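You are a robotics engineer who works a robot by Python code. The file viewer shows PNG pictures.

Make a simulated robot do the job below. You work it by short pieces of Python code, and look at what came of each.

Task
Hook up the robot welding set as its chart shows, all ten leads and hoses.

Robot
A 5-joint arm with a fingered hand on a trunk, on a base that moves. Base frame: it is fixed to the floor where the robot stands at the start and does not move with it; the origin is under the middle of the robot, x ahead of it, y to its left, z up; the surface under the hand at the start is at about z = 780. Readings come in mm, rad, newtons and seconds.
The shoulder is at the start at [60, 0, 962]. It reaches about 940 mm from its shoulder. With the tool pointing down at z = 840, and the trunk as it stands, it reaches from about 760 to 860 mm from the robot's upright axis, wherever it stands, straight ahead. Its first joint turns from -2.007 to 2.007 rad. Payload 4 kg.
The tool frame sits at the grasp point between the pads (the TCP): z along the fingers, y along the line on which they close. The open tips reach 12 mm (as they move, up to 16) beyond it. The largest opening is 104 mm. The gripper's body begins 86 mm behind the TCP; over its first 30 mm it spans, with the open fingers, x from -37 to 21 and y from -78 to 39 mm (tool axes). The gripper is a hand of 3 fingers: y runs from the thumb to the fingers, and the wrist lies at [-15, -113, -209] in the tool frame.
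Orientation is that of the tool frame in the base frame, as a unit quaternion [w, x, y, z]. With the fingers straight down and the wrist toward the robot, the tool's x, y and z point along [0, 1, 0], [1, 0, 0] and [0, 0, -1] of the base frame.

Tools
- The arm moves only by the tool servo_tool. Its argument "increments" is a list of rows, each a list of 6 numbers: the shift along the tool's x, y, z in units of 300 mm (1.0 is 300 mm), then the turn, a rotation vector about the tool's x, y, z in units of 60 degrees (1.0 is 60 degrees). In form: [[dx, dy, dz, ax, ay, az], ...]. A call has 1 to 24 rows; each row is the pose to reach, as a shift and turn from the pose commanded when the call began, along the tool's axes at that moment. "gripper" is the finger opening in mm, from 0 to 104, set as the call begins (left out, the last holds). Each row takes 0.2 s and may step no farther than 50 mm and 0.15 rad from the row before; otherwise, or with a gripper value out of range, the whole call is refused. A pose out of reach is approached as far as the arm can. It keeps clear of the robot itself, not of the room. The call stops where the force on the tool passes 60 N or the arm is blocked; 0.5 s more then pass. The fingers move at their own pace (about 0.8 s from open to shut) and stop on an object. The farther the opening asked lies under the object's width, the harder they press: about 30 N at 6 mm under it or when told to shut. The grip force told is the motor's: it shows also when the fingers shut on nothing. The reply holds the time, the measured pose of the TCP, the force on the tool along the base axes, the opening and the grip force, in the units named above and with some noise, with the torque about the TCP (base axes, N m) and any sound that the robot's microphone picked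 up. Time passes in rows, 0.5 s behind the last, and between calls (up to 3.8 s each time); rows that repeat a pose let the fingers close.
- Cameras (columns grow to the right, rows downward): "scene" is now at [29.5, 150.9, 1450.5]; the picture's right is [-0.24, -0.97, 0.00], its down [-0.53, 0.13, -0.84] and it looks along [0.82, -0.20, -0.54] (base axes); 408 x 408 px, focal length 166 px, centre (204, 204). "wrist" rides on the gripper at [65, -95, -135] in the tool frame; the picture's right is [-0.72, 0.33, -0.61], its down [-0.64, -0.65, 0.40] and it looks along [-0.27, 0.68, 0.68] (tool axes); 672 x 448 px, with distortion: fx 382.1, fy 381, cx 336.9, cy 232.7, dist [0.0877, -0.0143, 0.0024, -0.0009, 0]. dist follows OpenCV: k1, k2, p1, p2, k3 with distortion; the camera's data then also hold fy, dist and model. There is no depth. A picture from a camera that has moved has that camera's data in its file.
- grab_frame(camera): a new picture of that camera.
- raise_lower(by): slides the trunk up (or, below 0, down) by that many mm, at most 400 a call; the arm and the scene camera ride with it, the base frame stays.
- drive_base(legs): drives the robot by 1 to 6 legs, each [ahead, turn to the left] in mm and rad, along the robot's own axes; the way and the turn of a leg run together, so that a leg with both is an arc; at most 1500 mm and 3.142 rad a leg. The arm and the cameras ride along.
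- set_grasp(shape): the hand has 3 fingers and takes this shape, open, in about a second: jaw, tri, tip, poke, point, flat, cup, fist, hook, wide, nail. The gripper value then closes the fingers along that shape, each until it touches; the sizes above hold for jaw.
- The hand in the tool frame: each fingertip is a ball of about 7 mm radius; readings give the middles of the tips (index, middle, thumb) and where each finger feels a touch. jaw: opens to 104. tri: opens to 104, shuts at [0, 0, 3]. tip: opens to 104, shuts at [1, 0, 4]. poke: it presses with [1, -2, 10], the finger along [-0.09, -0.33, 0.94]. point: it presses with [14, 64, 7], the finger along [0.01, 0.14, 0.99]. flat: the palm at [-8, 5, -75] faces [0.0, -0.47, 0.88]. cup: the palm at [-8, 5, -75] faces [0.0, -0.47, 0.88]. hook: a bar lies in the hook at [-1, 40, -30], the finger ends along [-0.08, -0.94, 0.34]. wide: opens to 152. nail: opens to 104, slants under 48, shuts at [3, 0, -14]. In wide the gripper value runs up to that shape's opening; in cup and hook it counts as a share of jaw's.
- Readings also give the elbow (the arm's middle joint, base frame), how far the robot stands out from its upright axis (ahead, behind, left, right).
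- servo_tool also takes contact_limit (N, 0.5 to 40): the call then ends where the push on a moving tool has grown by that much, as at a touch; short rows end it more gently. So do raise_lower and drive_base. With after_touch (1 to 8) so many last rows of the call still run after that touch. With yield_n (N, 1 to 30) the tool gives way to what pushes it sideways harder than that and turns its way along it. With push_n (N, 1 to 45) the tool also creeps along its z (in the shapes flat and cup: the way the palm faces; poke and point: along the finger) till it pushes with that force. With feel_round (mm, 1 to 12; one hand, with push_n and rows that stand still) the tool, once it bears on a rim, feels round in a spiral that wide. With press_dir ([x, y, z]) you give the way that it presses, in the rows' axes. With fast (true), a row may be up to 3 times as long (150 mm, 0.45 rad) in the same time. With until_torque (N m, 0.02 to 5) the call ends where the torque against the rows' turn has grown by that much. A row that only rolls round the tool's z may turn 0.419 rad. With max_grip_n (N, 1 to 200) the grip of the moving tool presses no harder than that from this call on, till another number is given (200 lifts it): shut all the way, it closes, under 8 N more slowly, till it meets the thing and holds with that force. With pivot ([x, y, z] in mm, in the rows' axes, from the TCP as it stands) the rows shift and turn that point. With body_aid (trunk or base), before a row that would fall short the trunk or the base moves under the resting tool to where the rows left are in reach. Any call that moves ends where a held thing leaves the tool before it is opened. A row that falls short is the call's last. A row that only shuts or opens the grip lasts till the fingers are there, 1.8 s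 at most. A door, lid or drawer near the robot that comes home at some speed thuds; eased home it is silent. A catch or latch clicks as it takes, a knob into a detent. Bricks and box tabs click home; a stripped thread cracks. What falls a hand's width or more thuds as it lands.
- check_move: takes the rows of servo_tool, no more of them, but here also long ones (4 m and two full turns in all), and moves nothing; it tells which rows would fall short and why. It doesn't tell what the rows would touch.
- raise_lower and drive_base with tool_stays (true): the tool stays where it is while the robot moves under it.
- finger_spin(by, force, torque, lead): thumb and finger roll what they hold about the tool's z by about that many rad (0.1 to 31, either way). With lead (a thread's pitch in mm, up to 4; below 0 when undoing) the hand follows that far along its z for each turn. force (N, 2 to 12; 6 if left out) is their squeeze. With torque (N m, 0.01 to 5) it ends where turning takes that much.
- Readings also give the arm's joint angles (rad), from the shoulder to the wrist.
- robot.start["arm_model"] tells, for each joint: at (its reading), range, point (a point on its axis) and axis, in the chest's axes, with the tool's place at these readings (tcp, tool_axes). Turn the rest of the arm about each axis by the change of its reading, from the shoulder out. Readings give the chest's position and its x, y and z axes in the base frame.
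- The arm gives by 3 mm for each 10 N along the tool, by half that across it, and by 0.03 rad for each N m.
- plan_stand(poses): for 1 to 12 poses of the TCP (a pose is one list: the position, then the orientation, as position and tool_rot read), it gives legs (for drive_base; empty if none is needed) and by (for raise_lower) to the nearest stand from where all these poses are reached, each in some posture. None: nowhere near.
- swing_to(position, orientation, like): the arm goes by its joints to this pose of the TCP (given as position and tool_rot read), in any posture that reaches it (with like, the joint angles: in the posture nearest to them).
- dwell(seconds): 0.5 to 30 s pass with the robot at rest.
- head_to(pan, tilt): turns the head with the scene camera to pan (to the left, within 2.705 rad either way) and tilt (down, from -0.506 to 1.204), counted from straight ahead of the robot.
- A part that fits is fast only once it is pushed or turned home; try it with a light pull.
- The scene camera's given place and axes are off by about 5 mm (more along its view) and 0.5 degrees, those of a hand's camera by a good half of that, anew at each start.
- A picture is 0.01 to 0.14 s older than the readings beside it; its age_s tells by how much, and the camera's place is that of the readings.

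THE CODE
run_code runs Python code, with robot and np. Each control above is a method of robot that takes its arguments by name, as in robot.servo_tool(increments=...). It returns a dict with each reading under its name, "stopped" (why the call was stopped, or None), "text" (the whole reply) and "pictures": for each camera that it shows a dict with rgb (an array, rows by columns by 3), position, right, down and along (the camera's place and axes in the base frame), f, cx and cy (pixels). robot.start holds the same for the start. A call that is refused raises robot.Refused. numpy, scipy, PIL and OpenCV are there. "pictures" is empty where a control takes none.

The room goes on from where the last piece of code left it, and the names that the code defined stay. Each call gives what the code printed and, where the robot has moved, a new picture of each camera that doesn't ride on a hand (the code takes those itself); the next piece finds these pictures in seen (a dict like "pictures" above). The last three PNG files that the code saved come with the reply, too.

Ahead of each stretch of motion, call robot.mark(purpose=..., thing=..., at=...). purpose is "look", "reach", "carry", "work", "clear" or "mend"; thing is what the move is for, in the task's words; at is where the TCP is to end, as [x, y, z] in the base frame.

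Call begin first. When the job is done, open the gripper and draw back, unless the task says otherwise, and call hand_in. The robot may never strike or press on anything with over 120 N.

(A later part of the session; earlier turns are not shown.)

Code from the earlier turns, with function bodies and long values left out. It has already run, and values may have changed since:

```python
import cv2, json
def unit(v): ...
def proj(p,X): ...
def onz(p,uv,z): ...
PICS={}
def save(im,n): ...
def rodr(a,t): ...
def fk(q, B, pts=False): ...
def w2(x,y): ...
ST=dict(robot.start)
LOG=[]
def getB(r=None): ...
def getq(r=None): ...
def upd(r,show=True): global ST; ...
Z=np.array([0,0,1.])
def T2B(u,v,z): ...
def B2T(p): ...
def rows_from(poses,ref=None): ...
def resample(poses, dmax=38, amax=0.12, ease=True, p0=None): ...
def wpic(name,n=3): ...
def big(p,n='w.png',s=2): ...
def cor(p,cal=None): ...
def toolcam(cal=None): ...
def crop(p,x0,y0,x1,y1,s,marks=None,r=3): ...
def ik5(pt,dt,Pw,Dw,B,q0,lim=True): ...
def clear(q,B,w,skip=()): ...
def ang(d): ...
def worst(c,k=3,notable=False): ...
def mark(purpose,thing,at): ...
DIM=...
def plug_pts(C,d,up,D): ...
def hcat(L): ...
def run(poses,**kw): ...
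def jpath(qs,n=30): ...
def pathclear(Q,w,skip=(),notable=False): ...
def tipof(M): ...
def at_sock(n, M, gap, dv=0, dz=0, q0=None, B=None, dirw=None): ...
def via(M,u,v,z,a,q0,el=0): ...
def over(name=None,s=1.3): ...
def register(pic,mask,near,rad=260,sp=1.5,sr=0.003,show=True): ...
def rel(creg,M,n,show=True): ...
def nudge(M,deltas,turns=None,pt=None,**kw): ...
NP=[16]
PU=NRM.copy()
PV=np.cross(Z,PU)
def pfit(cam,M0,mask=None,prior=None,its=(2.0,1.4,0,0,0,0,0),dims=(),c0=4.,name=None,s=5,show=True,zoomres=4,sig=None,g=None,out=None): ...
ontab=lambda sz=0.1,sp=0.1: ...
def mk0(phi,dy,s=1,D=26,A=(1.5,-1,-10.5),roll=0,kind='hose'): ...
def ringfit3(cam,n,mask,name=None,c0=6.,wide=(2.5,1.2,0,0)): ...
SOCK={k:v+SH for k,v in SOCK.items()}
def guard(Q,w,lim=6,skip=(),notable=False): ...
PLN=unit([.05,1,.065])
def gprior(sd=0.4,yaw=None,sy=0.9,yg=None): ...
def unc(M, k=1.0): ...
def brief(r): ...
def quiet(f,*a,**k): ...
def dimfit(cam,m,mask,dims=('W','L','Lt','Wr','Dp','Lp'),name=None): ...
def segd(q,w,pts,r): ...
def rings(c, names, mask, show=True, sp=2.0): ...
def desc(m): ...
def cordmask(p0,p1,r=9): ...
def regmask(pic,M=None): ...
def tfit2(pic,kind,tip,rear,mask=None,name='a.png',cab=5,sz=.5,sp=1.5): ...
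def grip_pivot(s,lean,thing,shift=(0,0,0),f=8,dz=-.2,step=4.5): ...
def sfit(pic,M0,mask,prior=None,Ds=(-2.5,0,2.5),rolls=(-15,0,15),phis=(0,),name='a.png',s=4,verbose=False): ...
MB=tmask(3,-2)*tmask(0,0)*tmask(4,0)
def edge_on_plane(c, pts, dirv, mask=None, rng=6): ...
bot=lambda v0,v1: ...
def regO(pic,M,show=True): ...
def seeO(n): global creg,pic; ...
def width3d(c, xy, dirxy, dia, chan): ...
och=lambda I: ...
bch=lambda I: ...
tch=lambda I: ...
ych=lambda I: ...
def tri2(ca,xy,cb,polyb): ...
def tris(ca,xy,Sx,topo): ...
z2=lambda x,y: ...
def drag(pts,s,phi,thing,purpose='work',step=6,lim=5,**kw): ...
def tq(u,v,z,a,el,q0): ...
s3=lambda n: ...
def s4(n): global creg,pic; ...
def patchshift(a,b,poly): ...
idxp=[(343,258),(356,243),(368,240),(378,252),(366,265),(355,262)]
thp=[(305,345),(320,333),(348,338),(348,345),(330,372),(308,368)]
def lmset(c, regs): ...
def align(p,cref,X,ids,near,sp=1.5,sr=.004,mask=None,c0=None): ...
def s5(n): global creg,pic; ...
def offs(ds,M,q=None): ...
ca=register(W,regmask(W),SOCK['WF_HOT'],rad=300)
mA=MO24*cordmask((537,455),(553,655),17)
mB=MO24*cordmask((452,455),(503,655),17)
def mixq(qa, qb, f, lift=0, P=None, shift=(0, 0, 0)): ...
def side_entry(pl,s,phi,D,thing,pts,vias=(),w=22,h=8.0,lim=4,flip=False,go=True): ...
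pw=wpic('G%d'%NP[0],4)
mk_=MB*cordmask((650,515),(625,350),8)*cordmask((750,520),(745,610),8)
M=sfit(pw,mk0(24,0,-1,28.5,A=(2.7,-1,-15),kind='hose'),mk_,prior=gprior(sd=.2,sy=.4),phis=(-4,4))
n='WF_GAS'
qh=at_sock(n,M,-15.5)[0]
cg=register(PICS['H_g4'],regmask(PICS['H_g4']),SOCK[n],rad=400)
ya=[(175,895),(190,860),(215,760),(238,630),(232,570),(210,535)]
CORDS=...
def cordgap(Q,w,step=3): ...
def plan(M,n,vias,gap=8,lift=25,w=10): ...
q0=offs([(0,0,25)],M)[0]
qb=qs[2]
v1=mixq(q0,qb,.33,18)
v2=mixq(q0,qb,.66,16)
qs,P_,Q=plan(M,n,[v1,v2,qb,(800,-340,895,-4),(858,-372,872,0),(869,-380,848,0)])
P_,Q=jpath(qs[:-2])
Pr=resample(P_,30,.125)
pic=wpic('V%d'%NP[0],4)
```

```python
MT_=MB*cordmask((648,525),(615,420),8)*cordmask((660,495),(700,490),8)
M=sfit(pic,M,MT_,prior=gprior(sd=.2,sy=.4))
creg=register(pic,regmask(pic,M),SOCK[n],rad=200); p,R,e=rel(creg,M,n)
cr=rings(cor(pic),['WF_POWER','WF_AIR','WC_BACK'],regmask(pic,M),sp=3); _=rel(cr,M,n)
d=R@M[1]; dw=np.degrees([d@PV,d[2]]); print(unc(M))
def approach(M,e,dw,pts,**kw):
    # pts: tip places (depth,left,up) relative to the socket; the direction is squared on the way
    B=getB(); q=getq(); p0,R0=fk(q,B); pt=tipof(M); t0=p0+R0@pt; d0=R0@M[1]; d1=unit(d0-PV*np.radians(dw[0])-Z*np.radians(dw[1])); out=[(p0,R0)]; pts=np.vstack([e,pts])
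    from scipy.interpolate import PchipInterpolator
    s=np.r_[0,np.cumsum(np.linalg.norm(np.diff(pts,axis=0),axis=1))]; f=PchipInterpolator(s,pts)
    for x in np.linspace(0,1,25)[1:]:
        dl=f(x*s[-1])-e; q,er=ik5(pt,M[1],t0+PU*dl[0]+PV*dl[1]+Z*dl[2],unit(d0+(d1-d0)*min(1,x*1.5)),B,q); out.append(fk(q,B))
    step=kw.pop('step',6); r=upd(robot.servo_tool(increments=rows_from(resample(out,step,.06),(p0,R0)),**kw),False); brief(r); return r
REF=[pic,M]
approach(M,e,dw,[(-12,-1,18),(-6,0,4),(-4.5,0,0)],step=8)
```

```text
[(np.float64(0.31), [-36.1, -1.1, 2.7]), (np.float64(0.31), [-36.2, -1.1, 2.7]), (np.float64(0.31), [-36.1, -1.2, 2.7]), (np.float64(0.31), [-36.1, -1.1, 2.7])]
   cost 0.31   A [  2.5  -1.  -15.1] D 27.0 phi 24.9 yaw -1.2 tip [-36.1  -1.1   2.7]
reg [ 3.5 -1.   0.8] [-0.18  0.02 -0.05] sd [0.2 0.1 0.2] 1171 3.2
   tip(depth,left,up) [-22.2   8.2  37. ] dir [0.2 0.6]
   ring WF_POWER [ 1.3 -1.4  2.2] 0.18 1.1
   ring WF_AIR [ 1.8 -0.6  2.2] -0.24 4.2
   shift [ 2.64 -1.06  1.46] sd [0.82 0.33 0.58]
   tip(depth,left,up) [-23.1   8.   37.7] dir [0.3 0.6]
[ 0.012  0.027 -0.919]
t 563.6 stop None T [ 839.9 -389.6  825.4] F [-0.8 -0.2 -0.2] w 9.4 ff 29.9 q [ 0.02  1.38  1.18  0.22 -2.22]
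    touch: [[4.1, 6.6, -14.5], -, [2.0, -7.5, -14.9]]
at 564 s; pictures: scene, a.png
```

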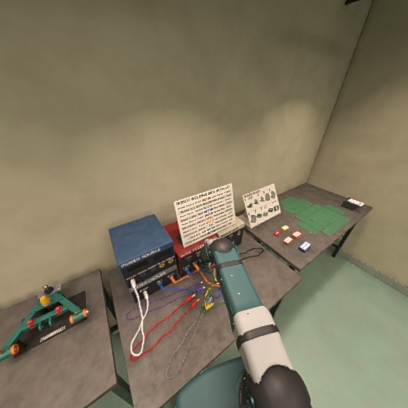

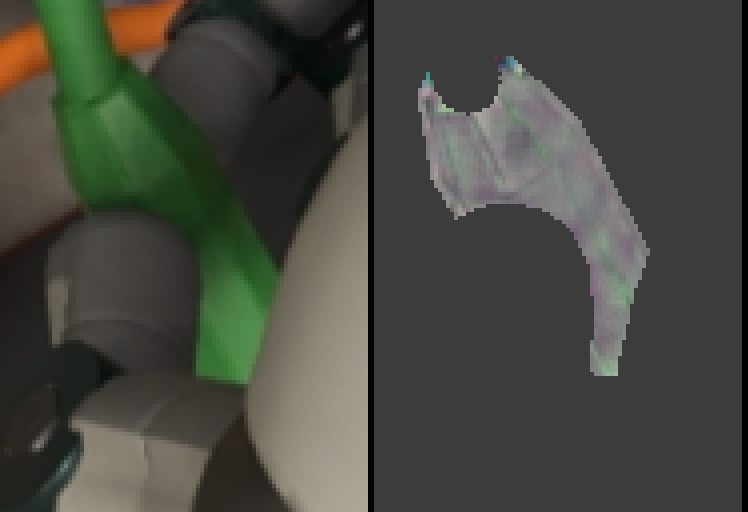

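```python
pprev,cprev=pic,creg
NP[0]+=1; pic=wpic('V%d'%NP[0],5); big(pic)
M=sfit(pic,M,MT_,prior=gprior(sd=.2,sy=.4),Ds=(0,),rolls=(-8,0,8))
creg=register(pic,regmask(pic,M),SOCK[n],rad=200); p,R,e=rel(creg,M,n)
cr=rings(cor(pic),['WF_POWER','WF_AIR','WC_BACK'],regmask(pic,M),sp=3); _=rel(cr,M,n)
```

```text
[(np.float64(0.3), [-35.6, -1.1, 2.7]), (np.float64(0.31), [-35.5, -1.0, 2.7]), (np.float64(0.32), [-35.5, -1.1, 2.6])]
   cost 0.29   A [  2.5  -1.  -15.1] D 26.5 phi 25.1 yaw -1.1 tip [-35.6  -1.    2.8]
reg [ 0.5 -0.5  1.1] [ 0.01  0.01 -0.  ] sd [1.6 1.1 0.8] 155 1.2
   tip(depth,left,up) [-7.2 -1.1  0.9] dir [ 0.1 -0.1]
   ring WF_POWER [ 0.7 -0.9  1.6] -0.32 0.8
   ring WF_AIR [1.2 0.1 1.5] -0.32 3.0
Traceback (most recent call last):
  File "code374", line 5, in <module>
    cr=rings(cor(pic),['WF_POWER','WF_AIR','WC_BACK'],regmask(pic,M),sp=3); _=rel(cr,M,n)
  File "code220", line 8, in rings
    o=ringfit3(c,nn,mask)
  File "code117", line 12, in ringfit3
    sg=np.hypot(SIG[0],ex); GB=lambda m:cv2.GaussianBlur(m,(0,0),sg); I=cv2.GaussianBlur(I0,(0,0),ex) if ex else I0
                                                                        ~~~~~~~~~~~~~~~~^^^^^^^^^^^^^
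cv2.error: OpenCV(4.12.0) /io/opencv/modules/imgproc/src/smooth.dispatch.cpp:618: error: (-215:Assertion failed) !_src.empty() in function 'GaussianBlur'
at 564 s; pictures: w.png, a.png
```

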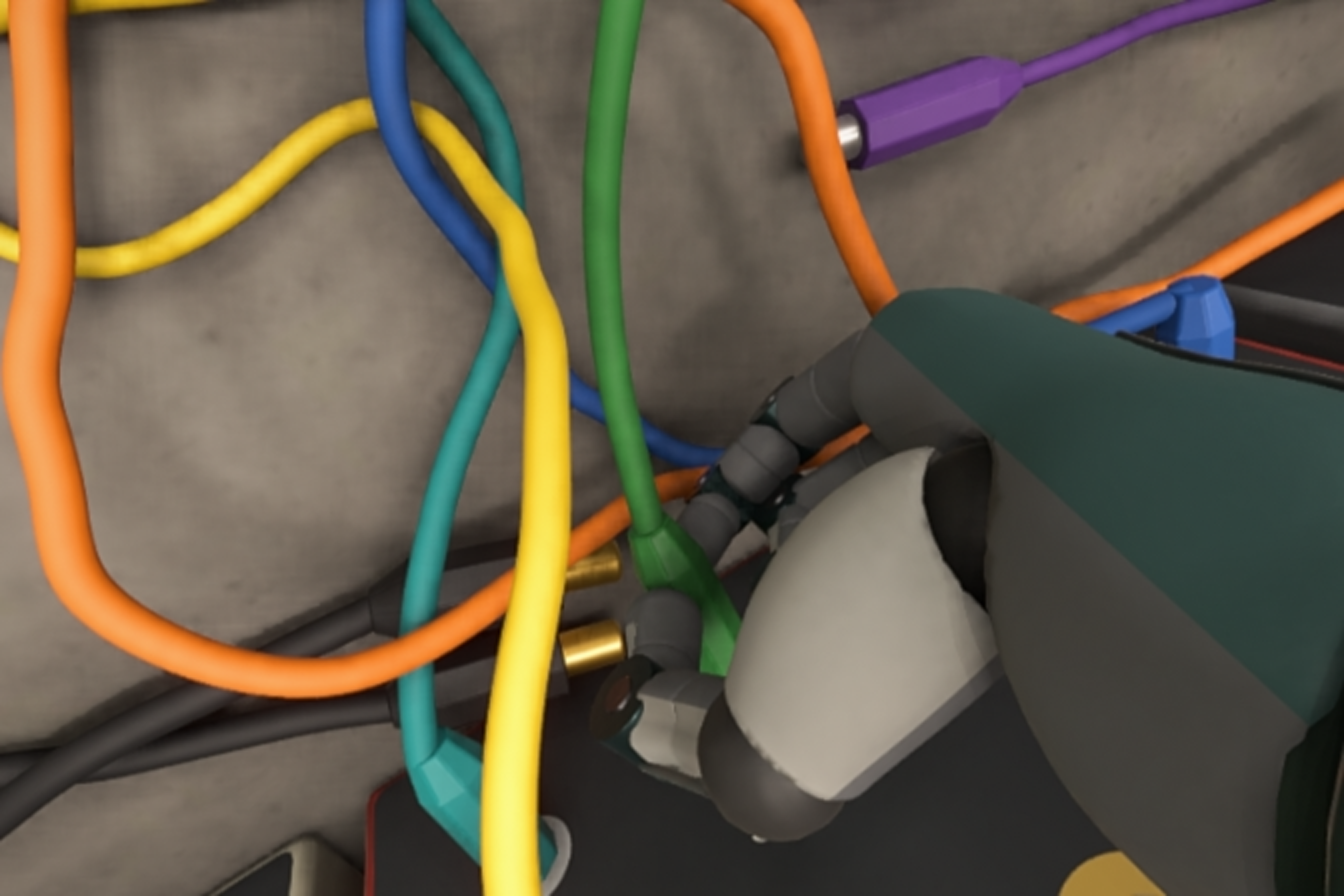

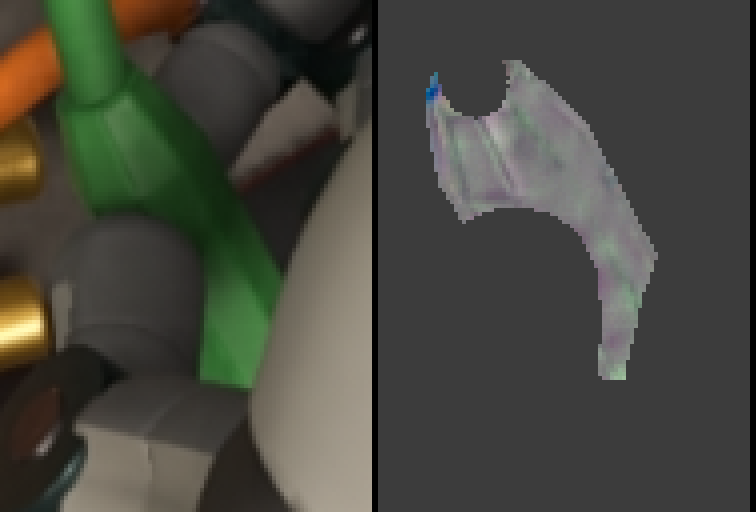

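```python
def pshift(c,m,mask,name=None):
    # camera shift (across the line of sight) that puts a plug of known pose where the picture shows it
    G0=m[0]-m[1]*20; vz=unit(G0-c['position'])
    pr_=lambda x:np.r_[(x[1]-m[1])/.002,(x[2]-m[2])/.004,((x[0]-x[1]*20-G0)@vz)/.05]
    x,cost=pfit(c,m,mask,prior=pr_,its=(2,1.4,1,0,0,0),show=False,name=name,s=3); return -(x[0]-x[1]*20-G0),vz,cost
def marks(c,ringn,plugs,mask,sp=2.5,s0=None,show=True):
    H=np.eye(3)/sp**2; g=np.zeros(3) if s0 is None else s0/sp**2; obs=[]
    for nn in ringn:
        try: o=ringfit3(c,nn,mask)
        except Exception: o=None
        if o is not None: obs.append((nn,o[1],unit(SOCK[nn]-c['position']),.3))
    for nm,m,mk in plugs:
        sh,vz,cost=pshift(c,m,mk); obs.append((nm,sh,vz,.3))
    for nm,sh,vz,sd in obs: Pn=(np.eye(3)-np.outer(vz,vz))/sd**2; H+=Pn; g=g+Pn@sh
    x=np.linalg.solve(H,g)
    if show: print('   ',[(nm,B2T(sh-(x-vz*(x@vz))).round(1).tolist()) for nm,sh,vz,sd in obs],'shift',B2T(x).round(2),'sd',np.sqrt(np.diag(np.linalg.inv(H))).round(2))
    return dict(c,position=c['position']+x)
ONE=np.ones((448,672),np.uint8)
cp_=marks(cor(pprev),['WF_POWER','WF_AIR'],[],regmask(pprev,M),sp=3); cmid=dict(cprev,position=(cprev['position']+cp_['position'])/2)
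mo=lambda p:(och(p['rgb'].astype(float))<.22).astype(np.uint8); my=lambda p:cv2.erode(mo(p),np.ones((7,7),np.uint8))
a,b=onz(cmid,[w2(755,207)],788)[0],onz(cmid,[w2(915,152)],788)[0]; d=unit(a-b); res=[]
for ro in (-15,0,15):
    x,cost=pfit(cmid,(b+d*46.3,d,rodr(d,np.radians(ro))@Z,DIM['ctl']),my(pprev)*cordmask((922,150),(1000,120),7),prior=ontab(.2,1.),its=(2,1.4,1,0,0,0),show=False); res.append((cost,x))
pur2=min(res,key=lambda x:x[0])[1]; print(desc(pur2))
res=[]
for ro in (0,11,22,33):
    m0=(SOCK['WF_AIR'],PU,rodr(PU,np.radians(ro))@Z,DIM['hose']); x,cost=pfit(cmid,m0,my(pprev)*cordmask((425,705),(415,640),7),prior=lambda x:np.r_[(x[0]-SOCK['WF_AIR'])/.5,(x[1]-PU)/.02],its=(2,1.4,1,0,0,0),show=False); res.append((cost,x))
tea=min(res,key=lambda x:x[0])[1]; print(desc(tea),[round(r[0],2) for r in res])
PL_=lambda p:[('pur',pur2,my(p)*cordmask((1025,72),(1100,45),7)),('teal',tea,my(p)*cordmask((428,750),(415,690),7))]
creg=marks(cor(pic),['WF_POWER','WF_AIR'],PL_(pic),regmask(pic,M),s0=T2B(2.5,-.5,1)); p,R,e=rel(creg,M,n)
print(pshift(creg,tea,PL_(pic)[1][2],'a.png'),pshift(creg,pur2,PL_(pic)[0][2],'b.png'))
```

```text
[('WF_POWER', [0.0, -0.1, 0.1]), ('WF_AIR', [-0.0, 0.1, -0.0])] shift [ 2.69 -1.06  1.43] sd [0.66 0.25 0.47]
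mid [ 781.8 -269.4  787.8] ang -100.1 pitch -0.4 tip [ 776. -300.  788.] tail [ 786. -244.  788.]
mid [ 860.7 -445.8  835.7] ang -1.0 pitch 1.0 tip [ 896. -446.  836.] tail [ 835. -445.  835.] [np.float64(0.85), np.float64(0.86), np.float64(0.86), np.float64(0.85)]
    [('WF_POWER', [0.1, 0.1, 0.4]), ('WF_AIR', [-0.1, 0.1, -0.1]), ('pur', [0.1, -0.2, -0.1]), ('teal', [-0.1, 0.0, -0.1])] shift [ 2.57 -0.48  0.59] sd [0.26 0.17 0.24]
   tip(depth,left,up) [-5.1 -1.1  0.4] dir [ 0.1 -0.1]
(array([-0.076, -0.019, -0.086]), array([ 0.744, -0.097, -0.661]), np.float64(1.0933973485204311)) (array([ 0.238, -0.389, -0.25 ]), array([ 0.115,  0.576, -0.809]), np.float64(0.2909409256878427))
at 564 s; pictures: a.png, b.png
```

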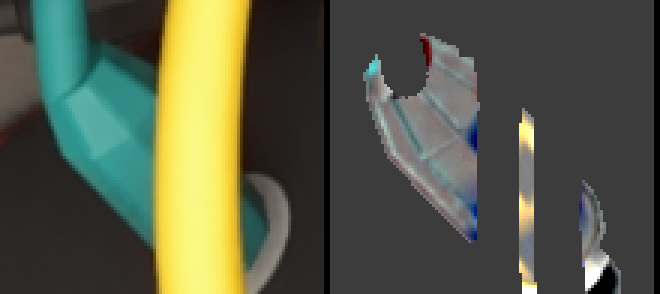

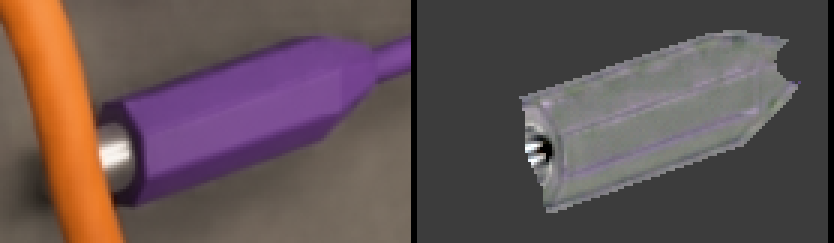

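```python
REF=[pic,M]; c146=creg; SH0=creg['position']-cor(pic)['position']
regs=[([(850,95),(990,48),(1100,35),(1105,60),(1000,125),(865,175)],Z*790,Z),([(420,770),(470,735),(478,850),(425,810)],SOCK['WF_AIR']+Z*5,Z),([(548,810),(580,810),(580,895),(548,895)],SOCK[n],PU),([(1050,845),(1170,845),(1170,895),(1050,895)],SOCK[n],PU),
 ([(1175,272),(1240,272),(1242,340),(1175,330)],SOCK['WF_COLD']-PV*4,unit(-PV+Z)),([(355,775),(405,760),(400,895),(355,895)],SOCK[n],PU),([(230,860),(300,828),(350,850),(330,895),(215,895)],SOCK[n],PU),([(1245,335),(1344,360),(1344,375),(1245,352)],SOCK[n],PU)]
XL,IDL=lmset(c146,regs); TAPS=[]
approach(M,e,[0,0],[(-2.2,0,0.1)],step=2)
M,e,dw=s5(n)
```

```text
t 564.5 stop None T [ 842.8 -387.9  826.6] F [-2.   0.   0.3] w 9.4 ff 29.4 q [ 0.01  1.39  1.16  0.23 -2.22]
    touch: [[4.1, 7.0, -15.2], -, [2.2, -8.4, -14.3]]
   track [-0.15 -0.01  0.2   0.54] res 0.63 tip [-35.4  -1.    2.8]
   tip(depth,left,up) [-2.2  0.5 -0.3] dir [ 0.  -0.3]
at 565 s; pictures: scene
```

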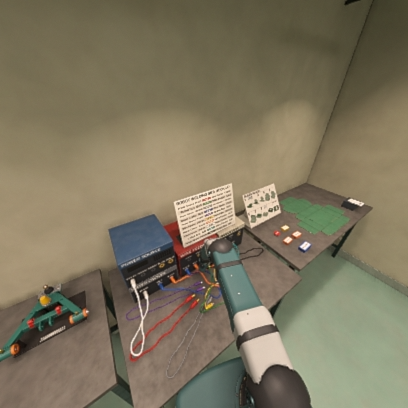

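```python
mark('work','green plug into the feeder GAS socket',fk(at_sock(n,M,-15.5)[0],getB())[0])
nudge(M,[(.7,-.4,.3)]+[(k,-.6,.5) for k in np.r_[np.arange(1.3,4.2,.55),5,6,7]],contact_limit=3)
M,e,dw=s5(n); print(B2T(ST['wrist_torque']).round(2))
```

```text
t 566.5 stop stopped in row 6: the force on the tool changed by as much a T [ 843.2 -387.7  826.7] F [-1.3  0.4  0.2] w 9.4 ff 30.0 q [ 0.01  1.39  1.16  0.22 -2.22]
    touch: [[3.6, 6.2, -15.6], -, [3.0, -8.6, -15.3]]
   track [-0.54 -0.02  0.44  0.45] res 0.73 tip [-35.   -1.1   2.8]
   tip(depth,left,up) [-2.3  0.6 -0.3] dir [-0.1 -0.4]
[-0.01  0.03  0.02]
at 567 s; pictures: scene
```

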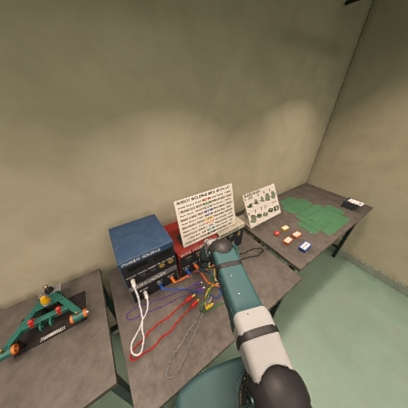

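```python
Wg=PICS['H_g']; cg=cor(Wg)
ga=quiet(tfit2,Wg,'hose',(505,655),(450,452),mask=mA,name=None); gb=quiet(tfit2,Wg,'hose',(554,657),(537,450),mask=mB,name=None)
xa=dimfit(cg,ga,mA,name='a.png'); xb=dimfit(cg,gb,mB,name='b.png')
Wo=PICS['W_or_laid']; mo_=cordmask((480,230),(640,560),10); xo=quiet(tfit2,Wo,'hose',(172,362),(468,205),mask=mo_,sz=3,sp=8,name=None)
for k in range(3): xo,cost=pfit(cor(Wo),xo,mo_,prior=lambda m:np.array([(m[3]['W']-14.56)/.02]),its=(0,)*4,dims=('W','L','Lt','Wr','Dp','Lp'),show=False)
print(xo[3])
save(crop(Wg,205,215,300,340,7),'c.png')
```

```text
[ 484.  -183.9  787.4] -122.4 0.35 {'W': 14.71, 'L': 36.74, 'Lt': 9.84, 'Wr': 9.35, 'Dp': 6.57, 'Lp': 15.86, 'ch': 0.5}
[ 497.6 -198.   787.4] -131.5 0.35 {'W': 14.81, 'L': 36.41, 'Lt': 10.0, 'Wr': 9.28, 'Dp': 6.34, 'Lp': 15.65, 'ch': 0.5}
{'W': np.float64(14.558728844246367), 'L': np.float64(36.000618115355806), 'Lt': np.float64(9.880277628327676), 'Wr': np.float64(8.884452105913404), 'Dp': np.float64(6.916609680607996), 'Lp': np.float64(15.375354834458479), 'ch': 0.5}
at 567 s; pictures: a.png, b.png, c.png
```

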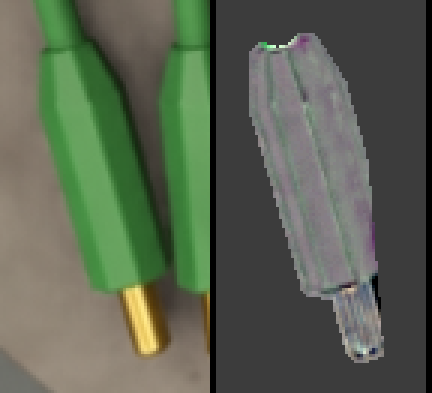

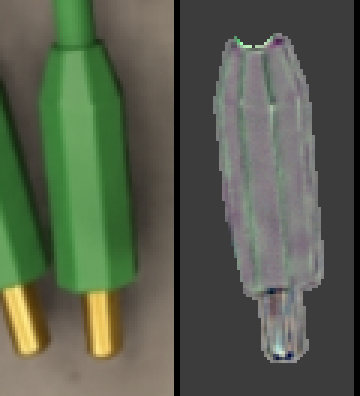

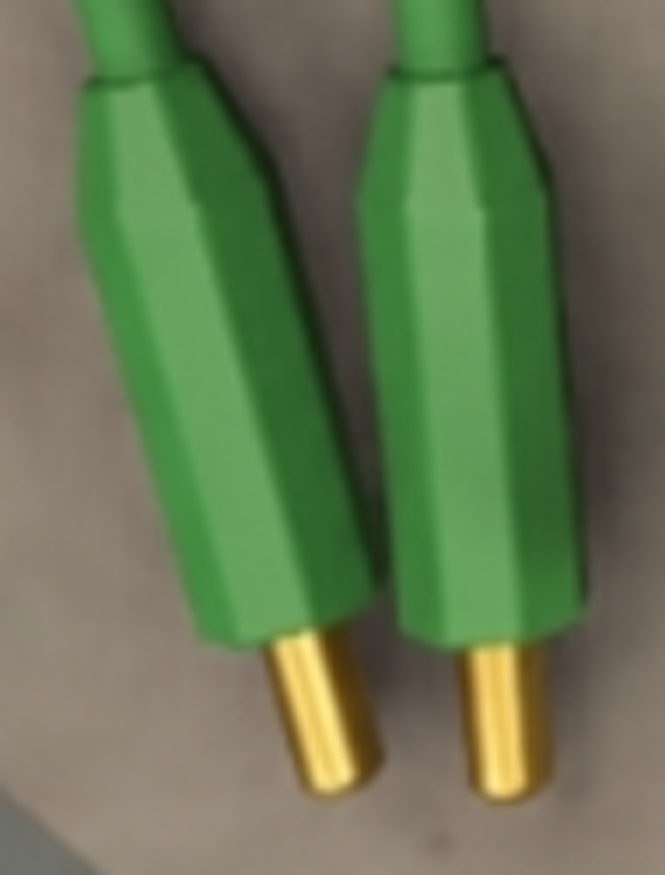

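```python
def ftm(t0,t1):
    a=np.array([r['fingertips'] for r in LOG if t0<=r['t']<=t1]); m=a.mean(0); d=m[0]-m[2]; return len(a),m[0].round(1),m[2].round(1),np.degrees(d[0]/d[1]).round(1),a.std(0)[[0,2],0].round(1)
print(ftm(504,523.5)); print(ftm(556.5,567))
print(patchshift(PICS['V155'],pic,idxp),patchshift(PICS['V155'],pic,thp))
big(pic); save(hcat([crop(PICS['V155'],285,200,415,400,4),crop(pic,285,200,415,400,4)]),'a.png')
for pr_ in (gprior(sd=.2,sy=.4),gprior(sd=.5,sy=5),gprior(sd=.2,sy=.2,yaw=-4),gprior(sd=.2,sy=.2,yaw=1.5)):
    m=sfit(pic,M,MT_,prior=pr_,Ds=(0,),rolls=(0,),name=None); rel(creg,m,n)
```

```text
(16, array([  2.9,   9.7, -13.1]), array([  2.5, -12.4, -15.9]), np.float64(1.0), array([0. , 0.5]))
(5, array([  4. ,  11.4, -14.6]), array([  3.4, -12.1, -15.9]), np.float64(1.6), array([0.1, 0. ]))
[ 0.81  0.25 -2.5 ] [ 0.95 -2.25 -1.5 ]
    [(np.float64(0.25), [-35.1, -1.1, 3.0])]
   cost 0.25   A [  2.5  -1.  -15.1] D 26.2 phi 25.7 yaw -1.1 tip [-35.1  -1.1   3. ]
   tip(depth,left,up) [-2.   0.5 -0.4] dir [-0.2 -0.5]
    [(np.float64(0.25), [-33.2, 1.6, 4.6])]
   cost 0.26   A [  2.4  -0.8 -15. ] D 23.3 phi 31.9 yaw 7.1 tip [-30.1   4.4   5.5]
   tip(depth,left,up) [-5.5  0.9 -7.3] dir [  0.2 -10.5]
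    [(np.float64(0.25), [-36.6, -3.1, 1.8])]
   cost 0.25   A [  2.5  -1.  -15.1] D 27.1 phi 23.3 yaw -4.0 tip [-36.6  -3.1   1.7]
   tip(depth,left,up) [-1.3  0.4  2.3] dir [-0.4  3.1]
    [(np.float64(0.25), [-33.7, 0.7, 4.0])]
   cost 0.24   A [  2.4  -1.  -15.1] D 25.4 phi 27.8 yaw 1.5 tip [-33.7   0.7   4. ]
   tip(depth,left,up) [-2.9  0.6 -2.7] dir [-0.2 -3.7]
at 567 s; pictures: w.png, a.png
```

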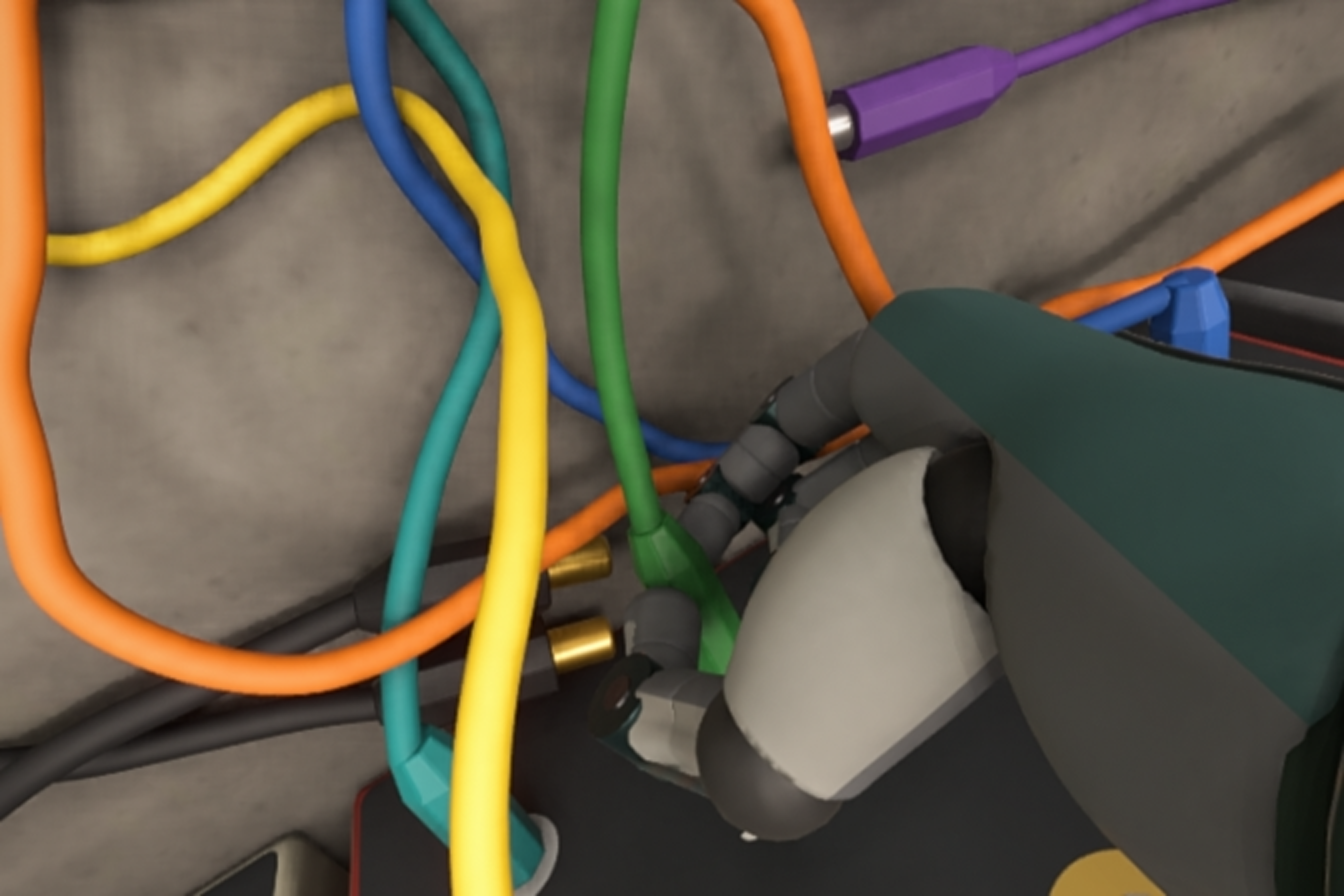

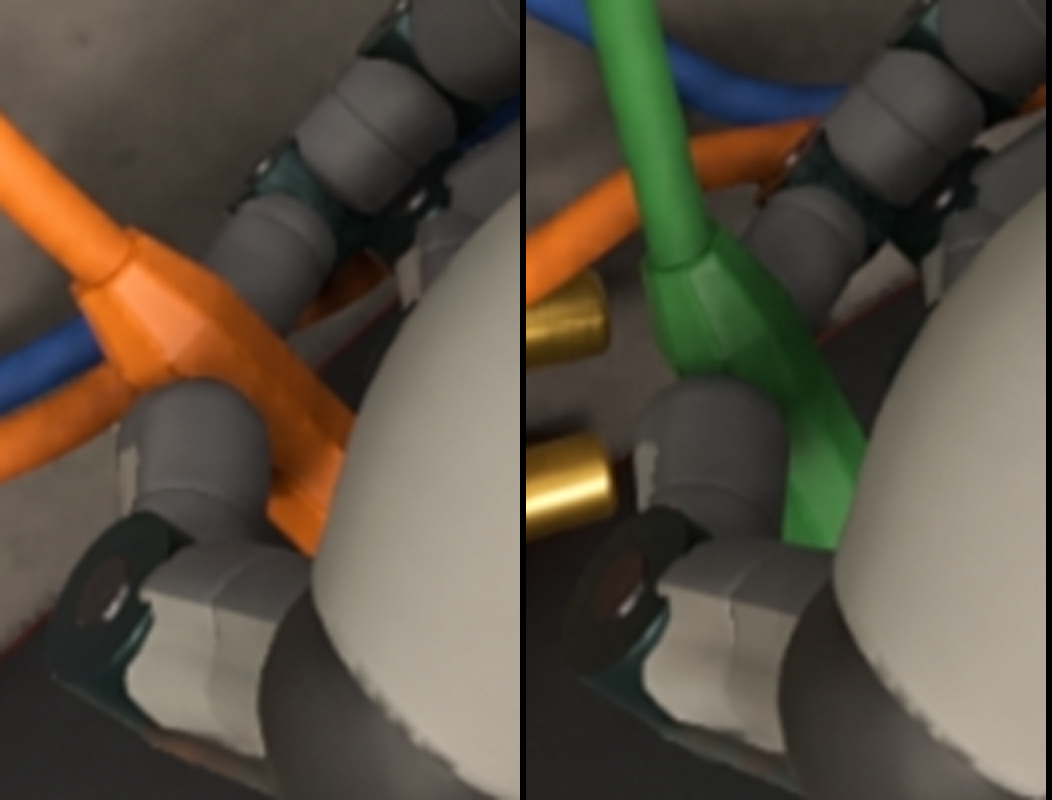

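```python
M=sfit(pic,M,MT_,prior=gprior(sd=.1,sy=.3,yg=0.2,yaw=-1.0),Ds=(0,),rolls=(0,),name=None); REF=[pic,M]; p,R,e=rel(creg,M,n); print(np.degrees(np.arcsin(M[2]@PLN)))
nudge(M,[(-1.2,0,0),(-1.4,-e[1],-e[2]+.1)])
M,e,dw=s5(n)
```

```text
[(np.float64(0.24), [-35.6, 0.2, 4.3])]
   cost 0.24   A [  2.9   0.2 -14.2] D 27.2 phi 25.7 yaw -0.9 tip [-35.6   0.2   4.3]
   tip(depth,left,up) [-1.1  0.7 -2. ] dir [-0.2 -0.6]
-1.6879060130965797
t 567.9 stop None T [ 842.7 -390.7  828.1] F [ 0.3  0.3 -0.5] w 9.4 ff 30.0 q [ 0.02  1.38  1.17  0.22 -2.22]
    touch: [[4.3, 6.8, -15.2], -, [3.4, -8.2, -15.1]]
   track [ 0.21 -0.04  0.03 -0.55] res 0.48 tip [-35.8   0.2   4.4]
   tip(depth,left,up) [-1.7 -0.5  0.4] dir [-0.3 -0.6]
at 568 s; pictures: scene
```

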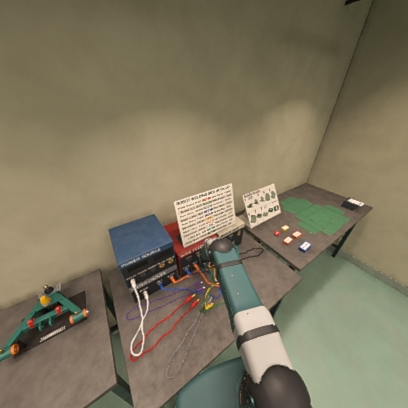

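```python
nudge(M,[(.5,.2,0)]+[(k,.3,0) for k in np.r_[np.arange(1.1,4.,.55),4.8,5.8,6.8]],contact_limit=3)
M,e,dw=s5(n); print(B2T(ST['wrist_torque']).round(2))
```

```text
t 569.5 stop stopped in row 6: the force on the tool changed by as much a T [ 842.9 -391.2  828.3] F [-1.2  0.3 -0.6] w 9.4 ff 30.4 q [ 0.01  1.38  1.17  0.22 -2.22]
    touch: [[3.8, 6.6, -14.2], -, [2.8, -8.1, -15.3]]
   track [ 0.08 -0.02  0.47 -0.53] res 0.57 tip [-35.6   0.2   4.6]
   tip(depth,left,up) [-1.4 -0.7  0.6] dir [-0.6 -0.7]
[ 0.01 -0.02  0.  ]
at 570 s; pictures: scene
```

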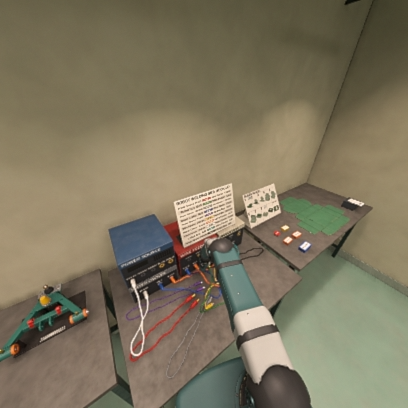

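```python
nudge(M,[(-1.0,0,0),(-1.0,.6,-.8)])
M,e,dw=s5(n)
```

```text
t 570.1 stop None T [ 843.4 -390.1  827.5] F [-0.7 -0.3  0.3] w 9.3 ff 29.6 q [ 0.01  1.38  1.17  0.22 -2.22]
    touch: [[3.7, 6.5, -14.0], -, [3.2, -8.3, -14.8]]
   track [ 0.15 -0.02  0.25 -0.88] res 0.53 tip [-35.7   0.2   4.5]
   tip(depth,left,up) [-1.4 -0.6 -0.3] dir [-0.5 -0.6]
at 570 s; pictures: scene
```

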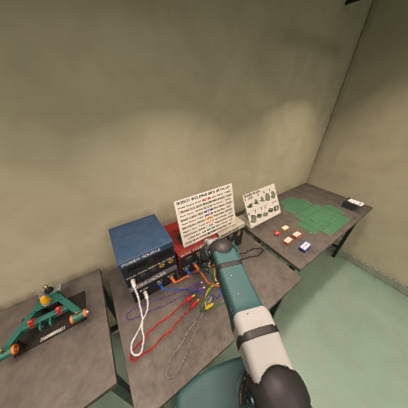

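```python
nudge(M,[(0,.6,0),(.5,.7,0)]+[(k,.7,0) for k in np.r_[np.arange(1.1,4.,.55),4.8,5.8,6.8]],contact_limit=3)
M,e,dw=s5(n); print(B2T(ST['wrist_torque']).round(2))
```

```text
t 572.3 stop stopped in row 7: the force on the tool changed by as much a T [ 843.7 -389.   827.9] F [-1.8  0.3  0.7] w 9.4 ff 30.1 q [ 0.01  1.38  1.17  0.22 -2.22]
    touch: [[4.5, 7.2, -14.1], -, [3.0, -8.0, -14.8]]
   track [ 0.17 -0.13  0.08 -0.61] res 0.63 tip [-35.8   0.2   4.3]
   tip(depth,left,up) [-1.   0.3 -0.2] dir [-0.2 -0.7]
[-0.03 -0.03 -0.02]
at 572 s; pictures: scene
```

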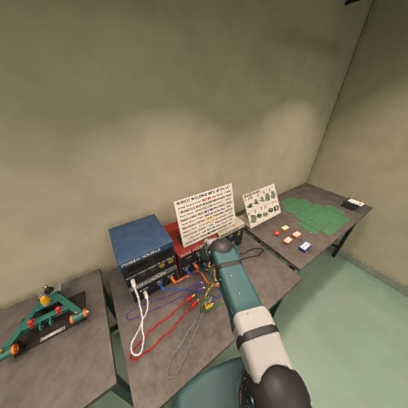

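```python
def probe(M,k=3.):
    r=nudge(M,[(k/2,0,0),(k,0,0),(k,0,0),(k,0,0)]); F=B2T(r['ft_force']); Tq=B2T(r['wrist_torque'])
    print(F.round(1),Tq.round(2),'lever',(np.cross(F,Tq)/(F@F)*1000).round(0),'tip lever',B2T(fk(getq(),getB())[1]@tipof(M)).round(0))
probe(M); M,e,dw=s5(n); big(pic); print(worst(clear(getq(),getB(),10),3))
```

```text
t 573.1 stop None T [ 844.2 -388.7  827.9] F [-5.7  0.4 -0.7] w 9.4 ff 30.2 q [ 0.01  1.38  1.16  0.23 -2.22]
    touch: [[4.0, 7.0, -14.6], -, [3.1, -7.9, -15.3]]
[-5.7  0.4 -0.7] [ 0.   -0.03 -0.03] lever [-1. -5.  5.] tip lever [34.  9.  7.]
   track [-0.29 -0.12  0.52 -0.23] res 0.61 tip [-35.3   0.2   4.4]
   tip(depth,left,up) [-1.   0.3 -0.5] dir [-0.6 -1.1]
[('WF_HOT', 3.5, 22), ('WF_CRASH', 29.4, 32), ('WF', 31.0, 19)]
at 573 s; pictures: scene, w.png
```

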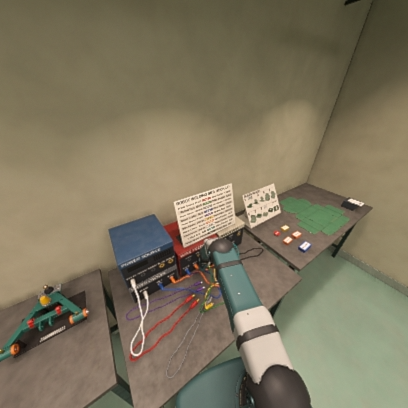

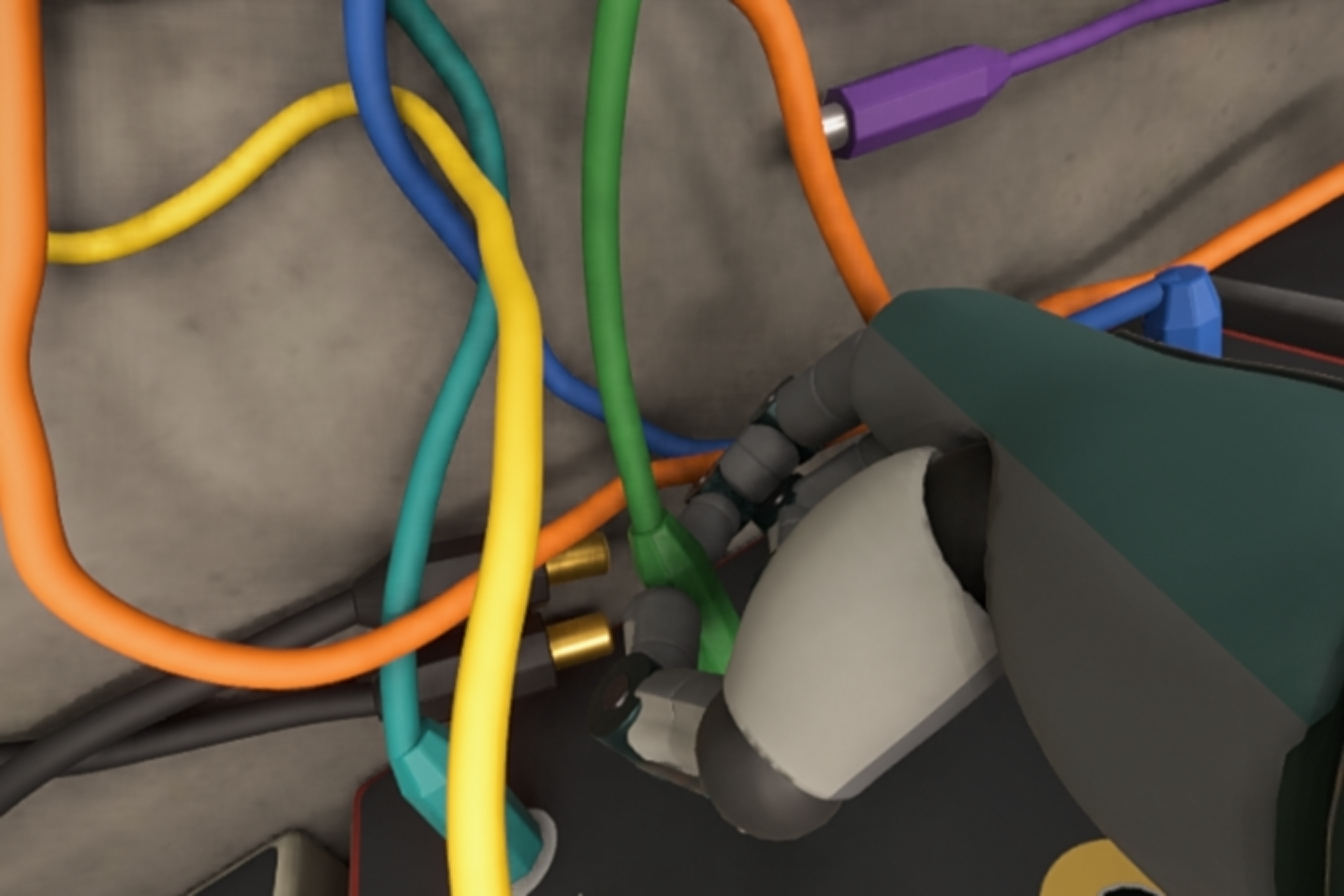

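```python
nudge(M,[(-4.6,0,0),(-4.8,-.2,-2.7)])
M,e,dw=s5(n)
```

```text
t 574.0 stop None T [ 842.1 -390.1  825.3] F [-0.3  1.4 -0.1] w 9.3 ff 30.6 q [ 0.02  1.39  1.17  0.22 -2.22]
    touch: [[2.9, 7.2, -13.9], -, [3.2, -7.2, -15.2]]
   track [ 0.15 -0.13  0.39 -0.93] res 0.65 tip [-35.7   0.2   4.5]
   tip(depth,left,up) [-2.7 -0.7 -2.5] dir [-0.5 -0.7]
at 574 s; pictures: scene
```

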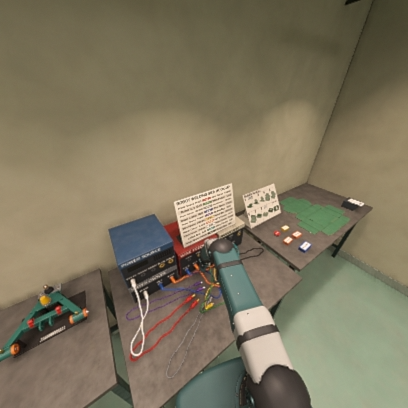

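```python
nudge(M,[(.8,.2,-.3)]+[(k,.2,-.3) for k in np.r_[np.arange(1.6,4.6,.55),5.4,6.4,7.4]],contact_limit=3)
M,e,dw=s5(n); print(B2T(ST['wrist_torque']).round(2))
```

```text
t 576.0 stop stopped in row 7: the force on the tool changed by as much a T [ 843.1 -389.5  823.7] F [-1.6  0.8  0.3] w 9.3 ff 30.0 q [ 0.01  1.39  1.16  0.22 -2.22]
    touch: [[3.1, 6.8, -13.7], -, [3.7, -7.5, -14.6]]
   track [-0.04 -0.2   0.54 -0.42] res 0.62 tip [-35.5   0.2   4.5]
   tip(depth,left,up) [-0.9 -0.3 -3.3] dir [-0.6 -0.8]
[ 0.   -0.02 -0.02]
at 576 s; pictures: scene
```

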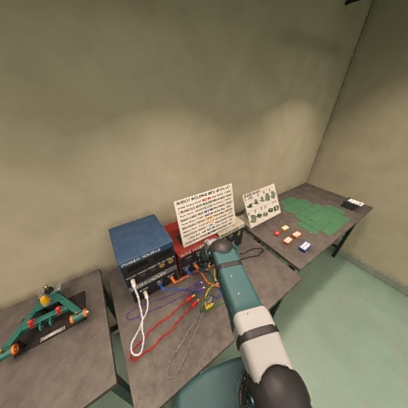

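```python
def glide(M,pts,f=3.,step=.35):
    pts=np.vstack([[0,0],pts]); s=np.r_[0,np.cumsum(np.linalg.norm(np.diff(pts,axis=0),axis=1))]; k=min(23,int(s[-1]/step)+1); t=np.linspace(0,s[-1],k+1)
    R0=fk(getq(),getB())[1]; return nudge(M,[(0,np.interp(x,s,pts[:,0]),np.interp(x,s,pts[:,1])) for x in t],push_n=f,press_dir=[float(x) for x in R0.T@PU])
glide(M,[(.5,1),(.5,6.3)])
M,e,dw=s5(n); print(B2T(ST['wrist_torque']).round(2))
```

```text
t 580.5 stop None T [ 843.9 -389.   830.4] F [-2.6 -0.1 -1.7] w 9.3 ff 30.2 q [ 0.01  1.38  1.17  0.23 -2.22]
    touch: [[3.2, 7.0, -14.1], -, [2.9, -6.7, -14.5]]
   track [ 0.08 -0.31  1.15 -0.62] res 0.84 tip [-35.5   0.2   4.8]
   tip(depth,left,up) [-1.1 -0.6  1.7] dir [-1.1 -1.2]
[-0.04 -0.03 -0.02]
at 581 s; pictures: scene
```

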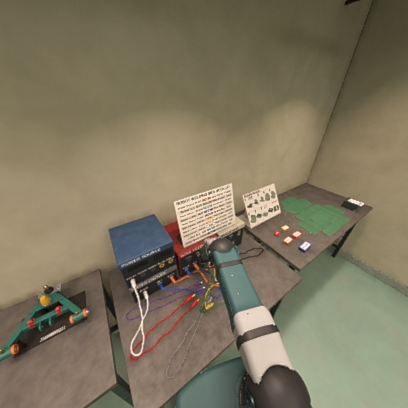

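```python
glide(M,[(.3,2.2),(2.0,2.0),(2.0,-1.5)])
M,e,dw=s5(n); print(B2T(ST['wrist_torque']).round(2))
```

```text
t 585.7 stop None T [ 844.3 -387.8  828.9] F [-2.3  0.1  0.2] w 9.4 ff 29.9 q [ 0.01  1.38  1.17  0.22 -2.22]
    touch: [[4.1, 6.8, -16.1], -, [2.5, -8.1, -15.2]]
   track [-0.52 -0.36  1.77  0.39] res 0.77 tip [-34.7   0.2   4.9]
   tip(depth,left,up) [-1.1  0.6  0.4] dir [-1.6 -1.7]
[ 0.    0.01 -0.01]
at 586 s; pictures: scene
```

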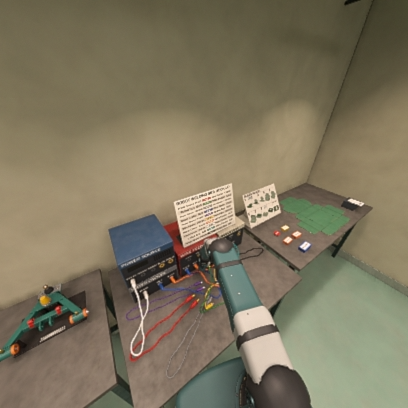

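```python
pa=wpic('Gav',16)
def enh(p,x0=302,y0=248,x1=378,y1=342,s=10,ch=1,lo=None,hi=None):
    I=p['rgb'][y0:y1,x0:x1].astype(np.float32); g=I[...,ch]; lo=np.percentile(g,5) if lo is None else lo; hi=np.percentile(g,90) if hi is None else hi
    g=cv2.resize(g,None,fx=s,fy=s,interpolation=cv2.INTER_CUBIC); g=np.log(np.maximum(g,1)); u=g-cv2.GaussianBlur(g,(0,0),s*2.5)*.8
    u=(u-np.percentile(u,3))/(np.percentile(u,97)-np.percentile(u,3)); return np.dstack([np.clip(u*255,0,255).astype(np.uint8)]*3)
def wf(im,m,col,x0=302,y0=248,s=10):
    im=im.copy(); X=plug_pts(*m)[0]; uv=proj(toolcam(),X)
    for u in uv: cv2.circle(im,(int((u[0]-x0+.5)*s),int((u[1]-y0+.5)*s)),4,col,-1)
    return im
ms={}
for y in (-8,-1,6):
    ms[y]=sfit(pa,M,MT_,prior=gprior(sd=.1,sy=.1,yaw=y,yg=-.4),Ds=(0,),rolls=(-8,0,8),name=None); rel(creg,ms[y],n)
im=enh(pa); save(hcat([im,wf(wf(wf(im,ms[-8],(255,0,0)),ms[-1],(0,200,0)),ms[6],(0,80,255))]),'a.png')
save(hcat([enh(PICS['V155'],ch=0),enh(PICS['V163'] if 'V163' in PICS else pprev)]),'b.png'); print([k for k in PICS if k[0]=='V'][-14:])
```

```text
[(np.float64(0.26), [-37.5, -5.6, 1.7]), (np.float64(0.26), [-37.5, -5.6, 1.7]), (np.float64(0.26), [-37.5, -5.6, 1.7])]
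   cost 0.26   A [  2.6  -0.4 -14.8] D 28.2 phi 22.3 yaw -8.0 tip [-37.5  -5.6   1.7]
   tip(depth,left,up) [ 0.  -0.3  7.3] dir [-2.5  6.6]
    [(np.float64(0.24), [-34.5, -0.5, 4.5]), (np.float64(0.24), [-34.5, -0.6, 4.6]), (np.float64(0.24), [-34.5, -0.6, 4.6])]
   cost 0.24   A [  2.5  -0.4 -15. ] D 26.3 phi 27.7 yaw -1.0 tip [-34.5  -0.5   4.5]
   tip(depth,left,up) [-1.5  0.4  1.1] dir [-1.8 -1.8]
    [(np.float64(0.25), [-30.2, 4.0, 6.3]), (np.float64(0.25), [-30.2, 4.0, 6.3]), (np.float64(0.26), [-30.2, 4.0, 6.3])]
   cost 0.24   A [  2.5  -0.4 -15. ] D 23.7 phi 32.8 yaw 6.0 tip [-30.2   4.    6.3]
   tip(depth,left,up) [-4.7  0.9 -4.6] dir [ -1.2 -10.2]
['V161', 'V163', 'V164', 'V165', 'V166', 'V167', 'V168', 'V169', 'V170', 'V171', 'V172', 'V173', 'V174', 'V175']
at 586 s; pictures: a.png, b.png
```

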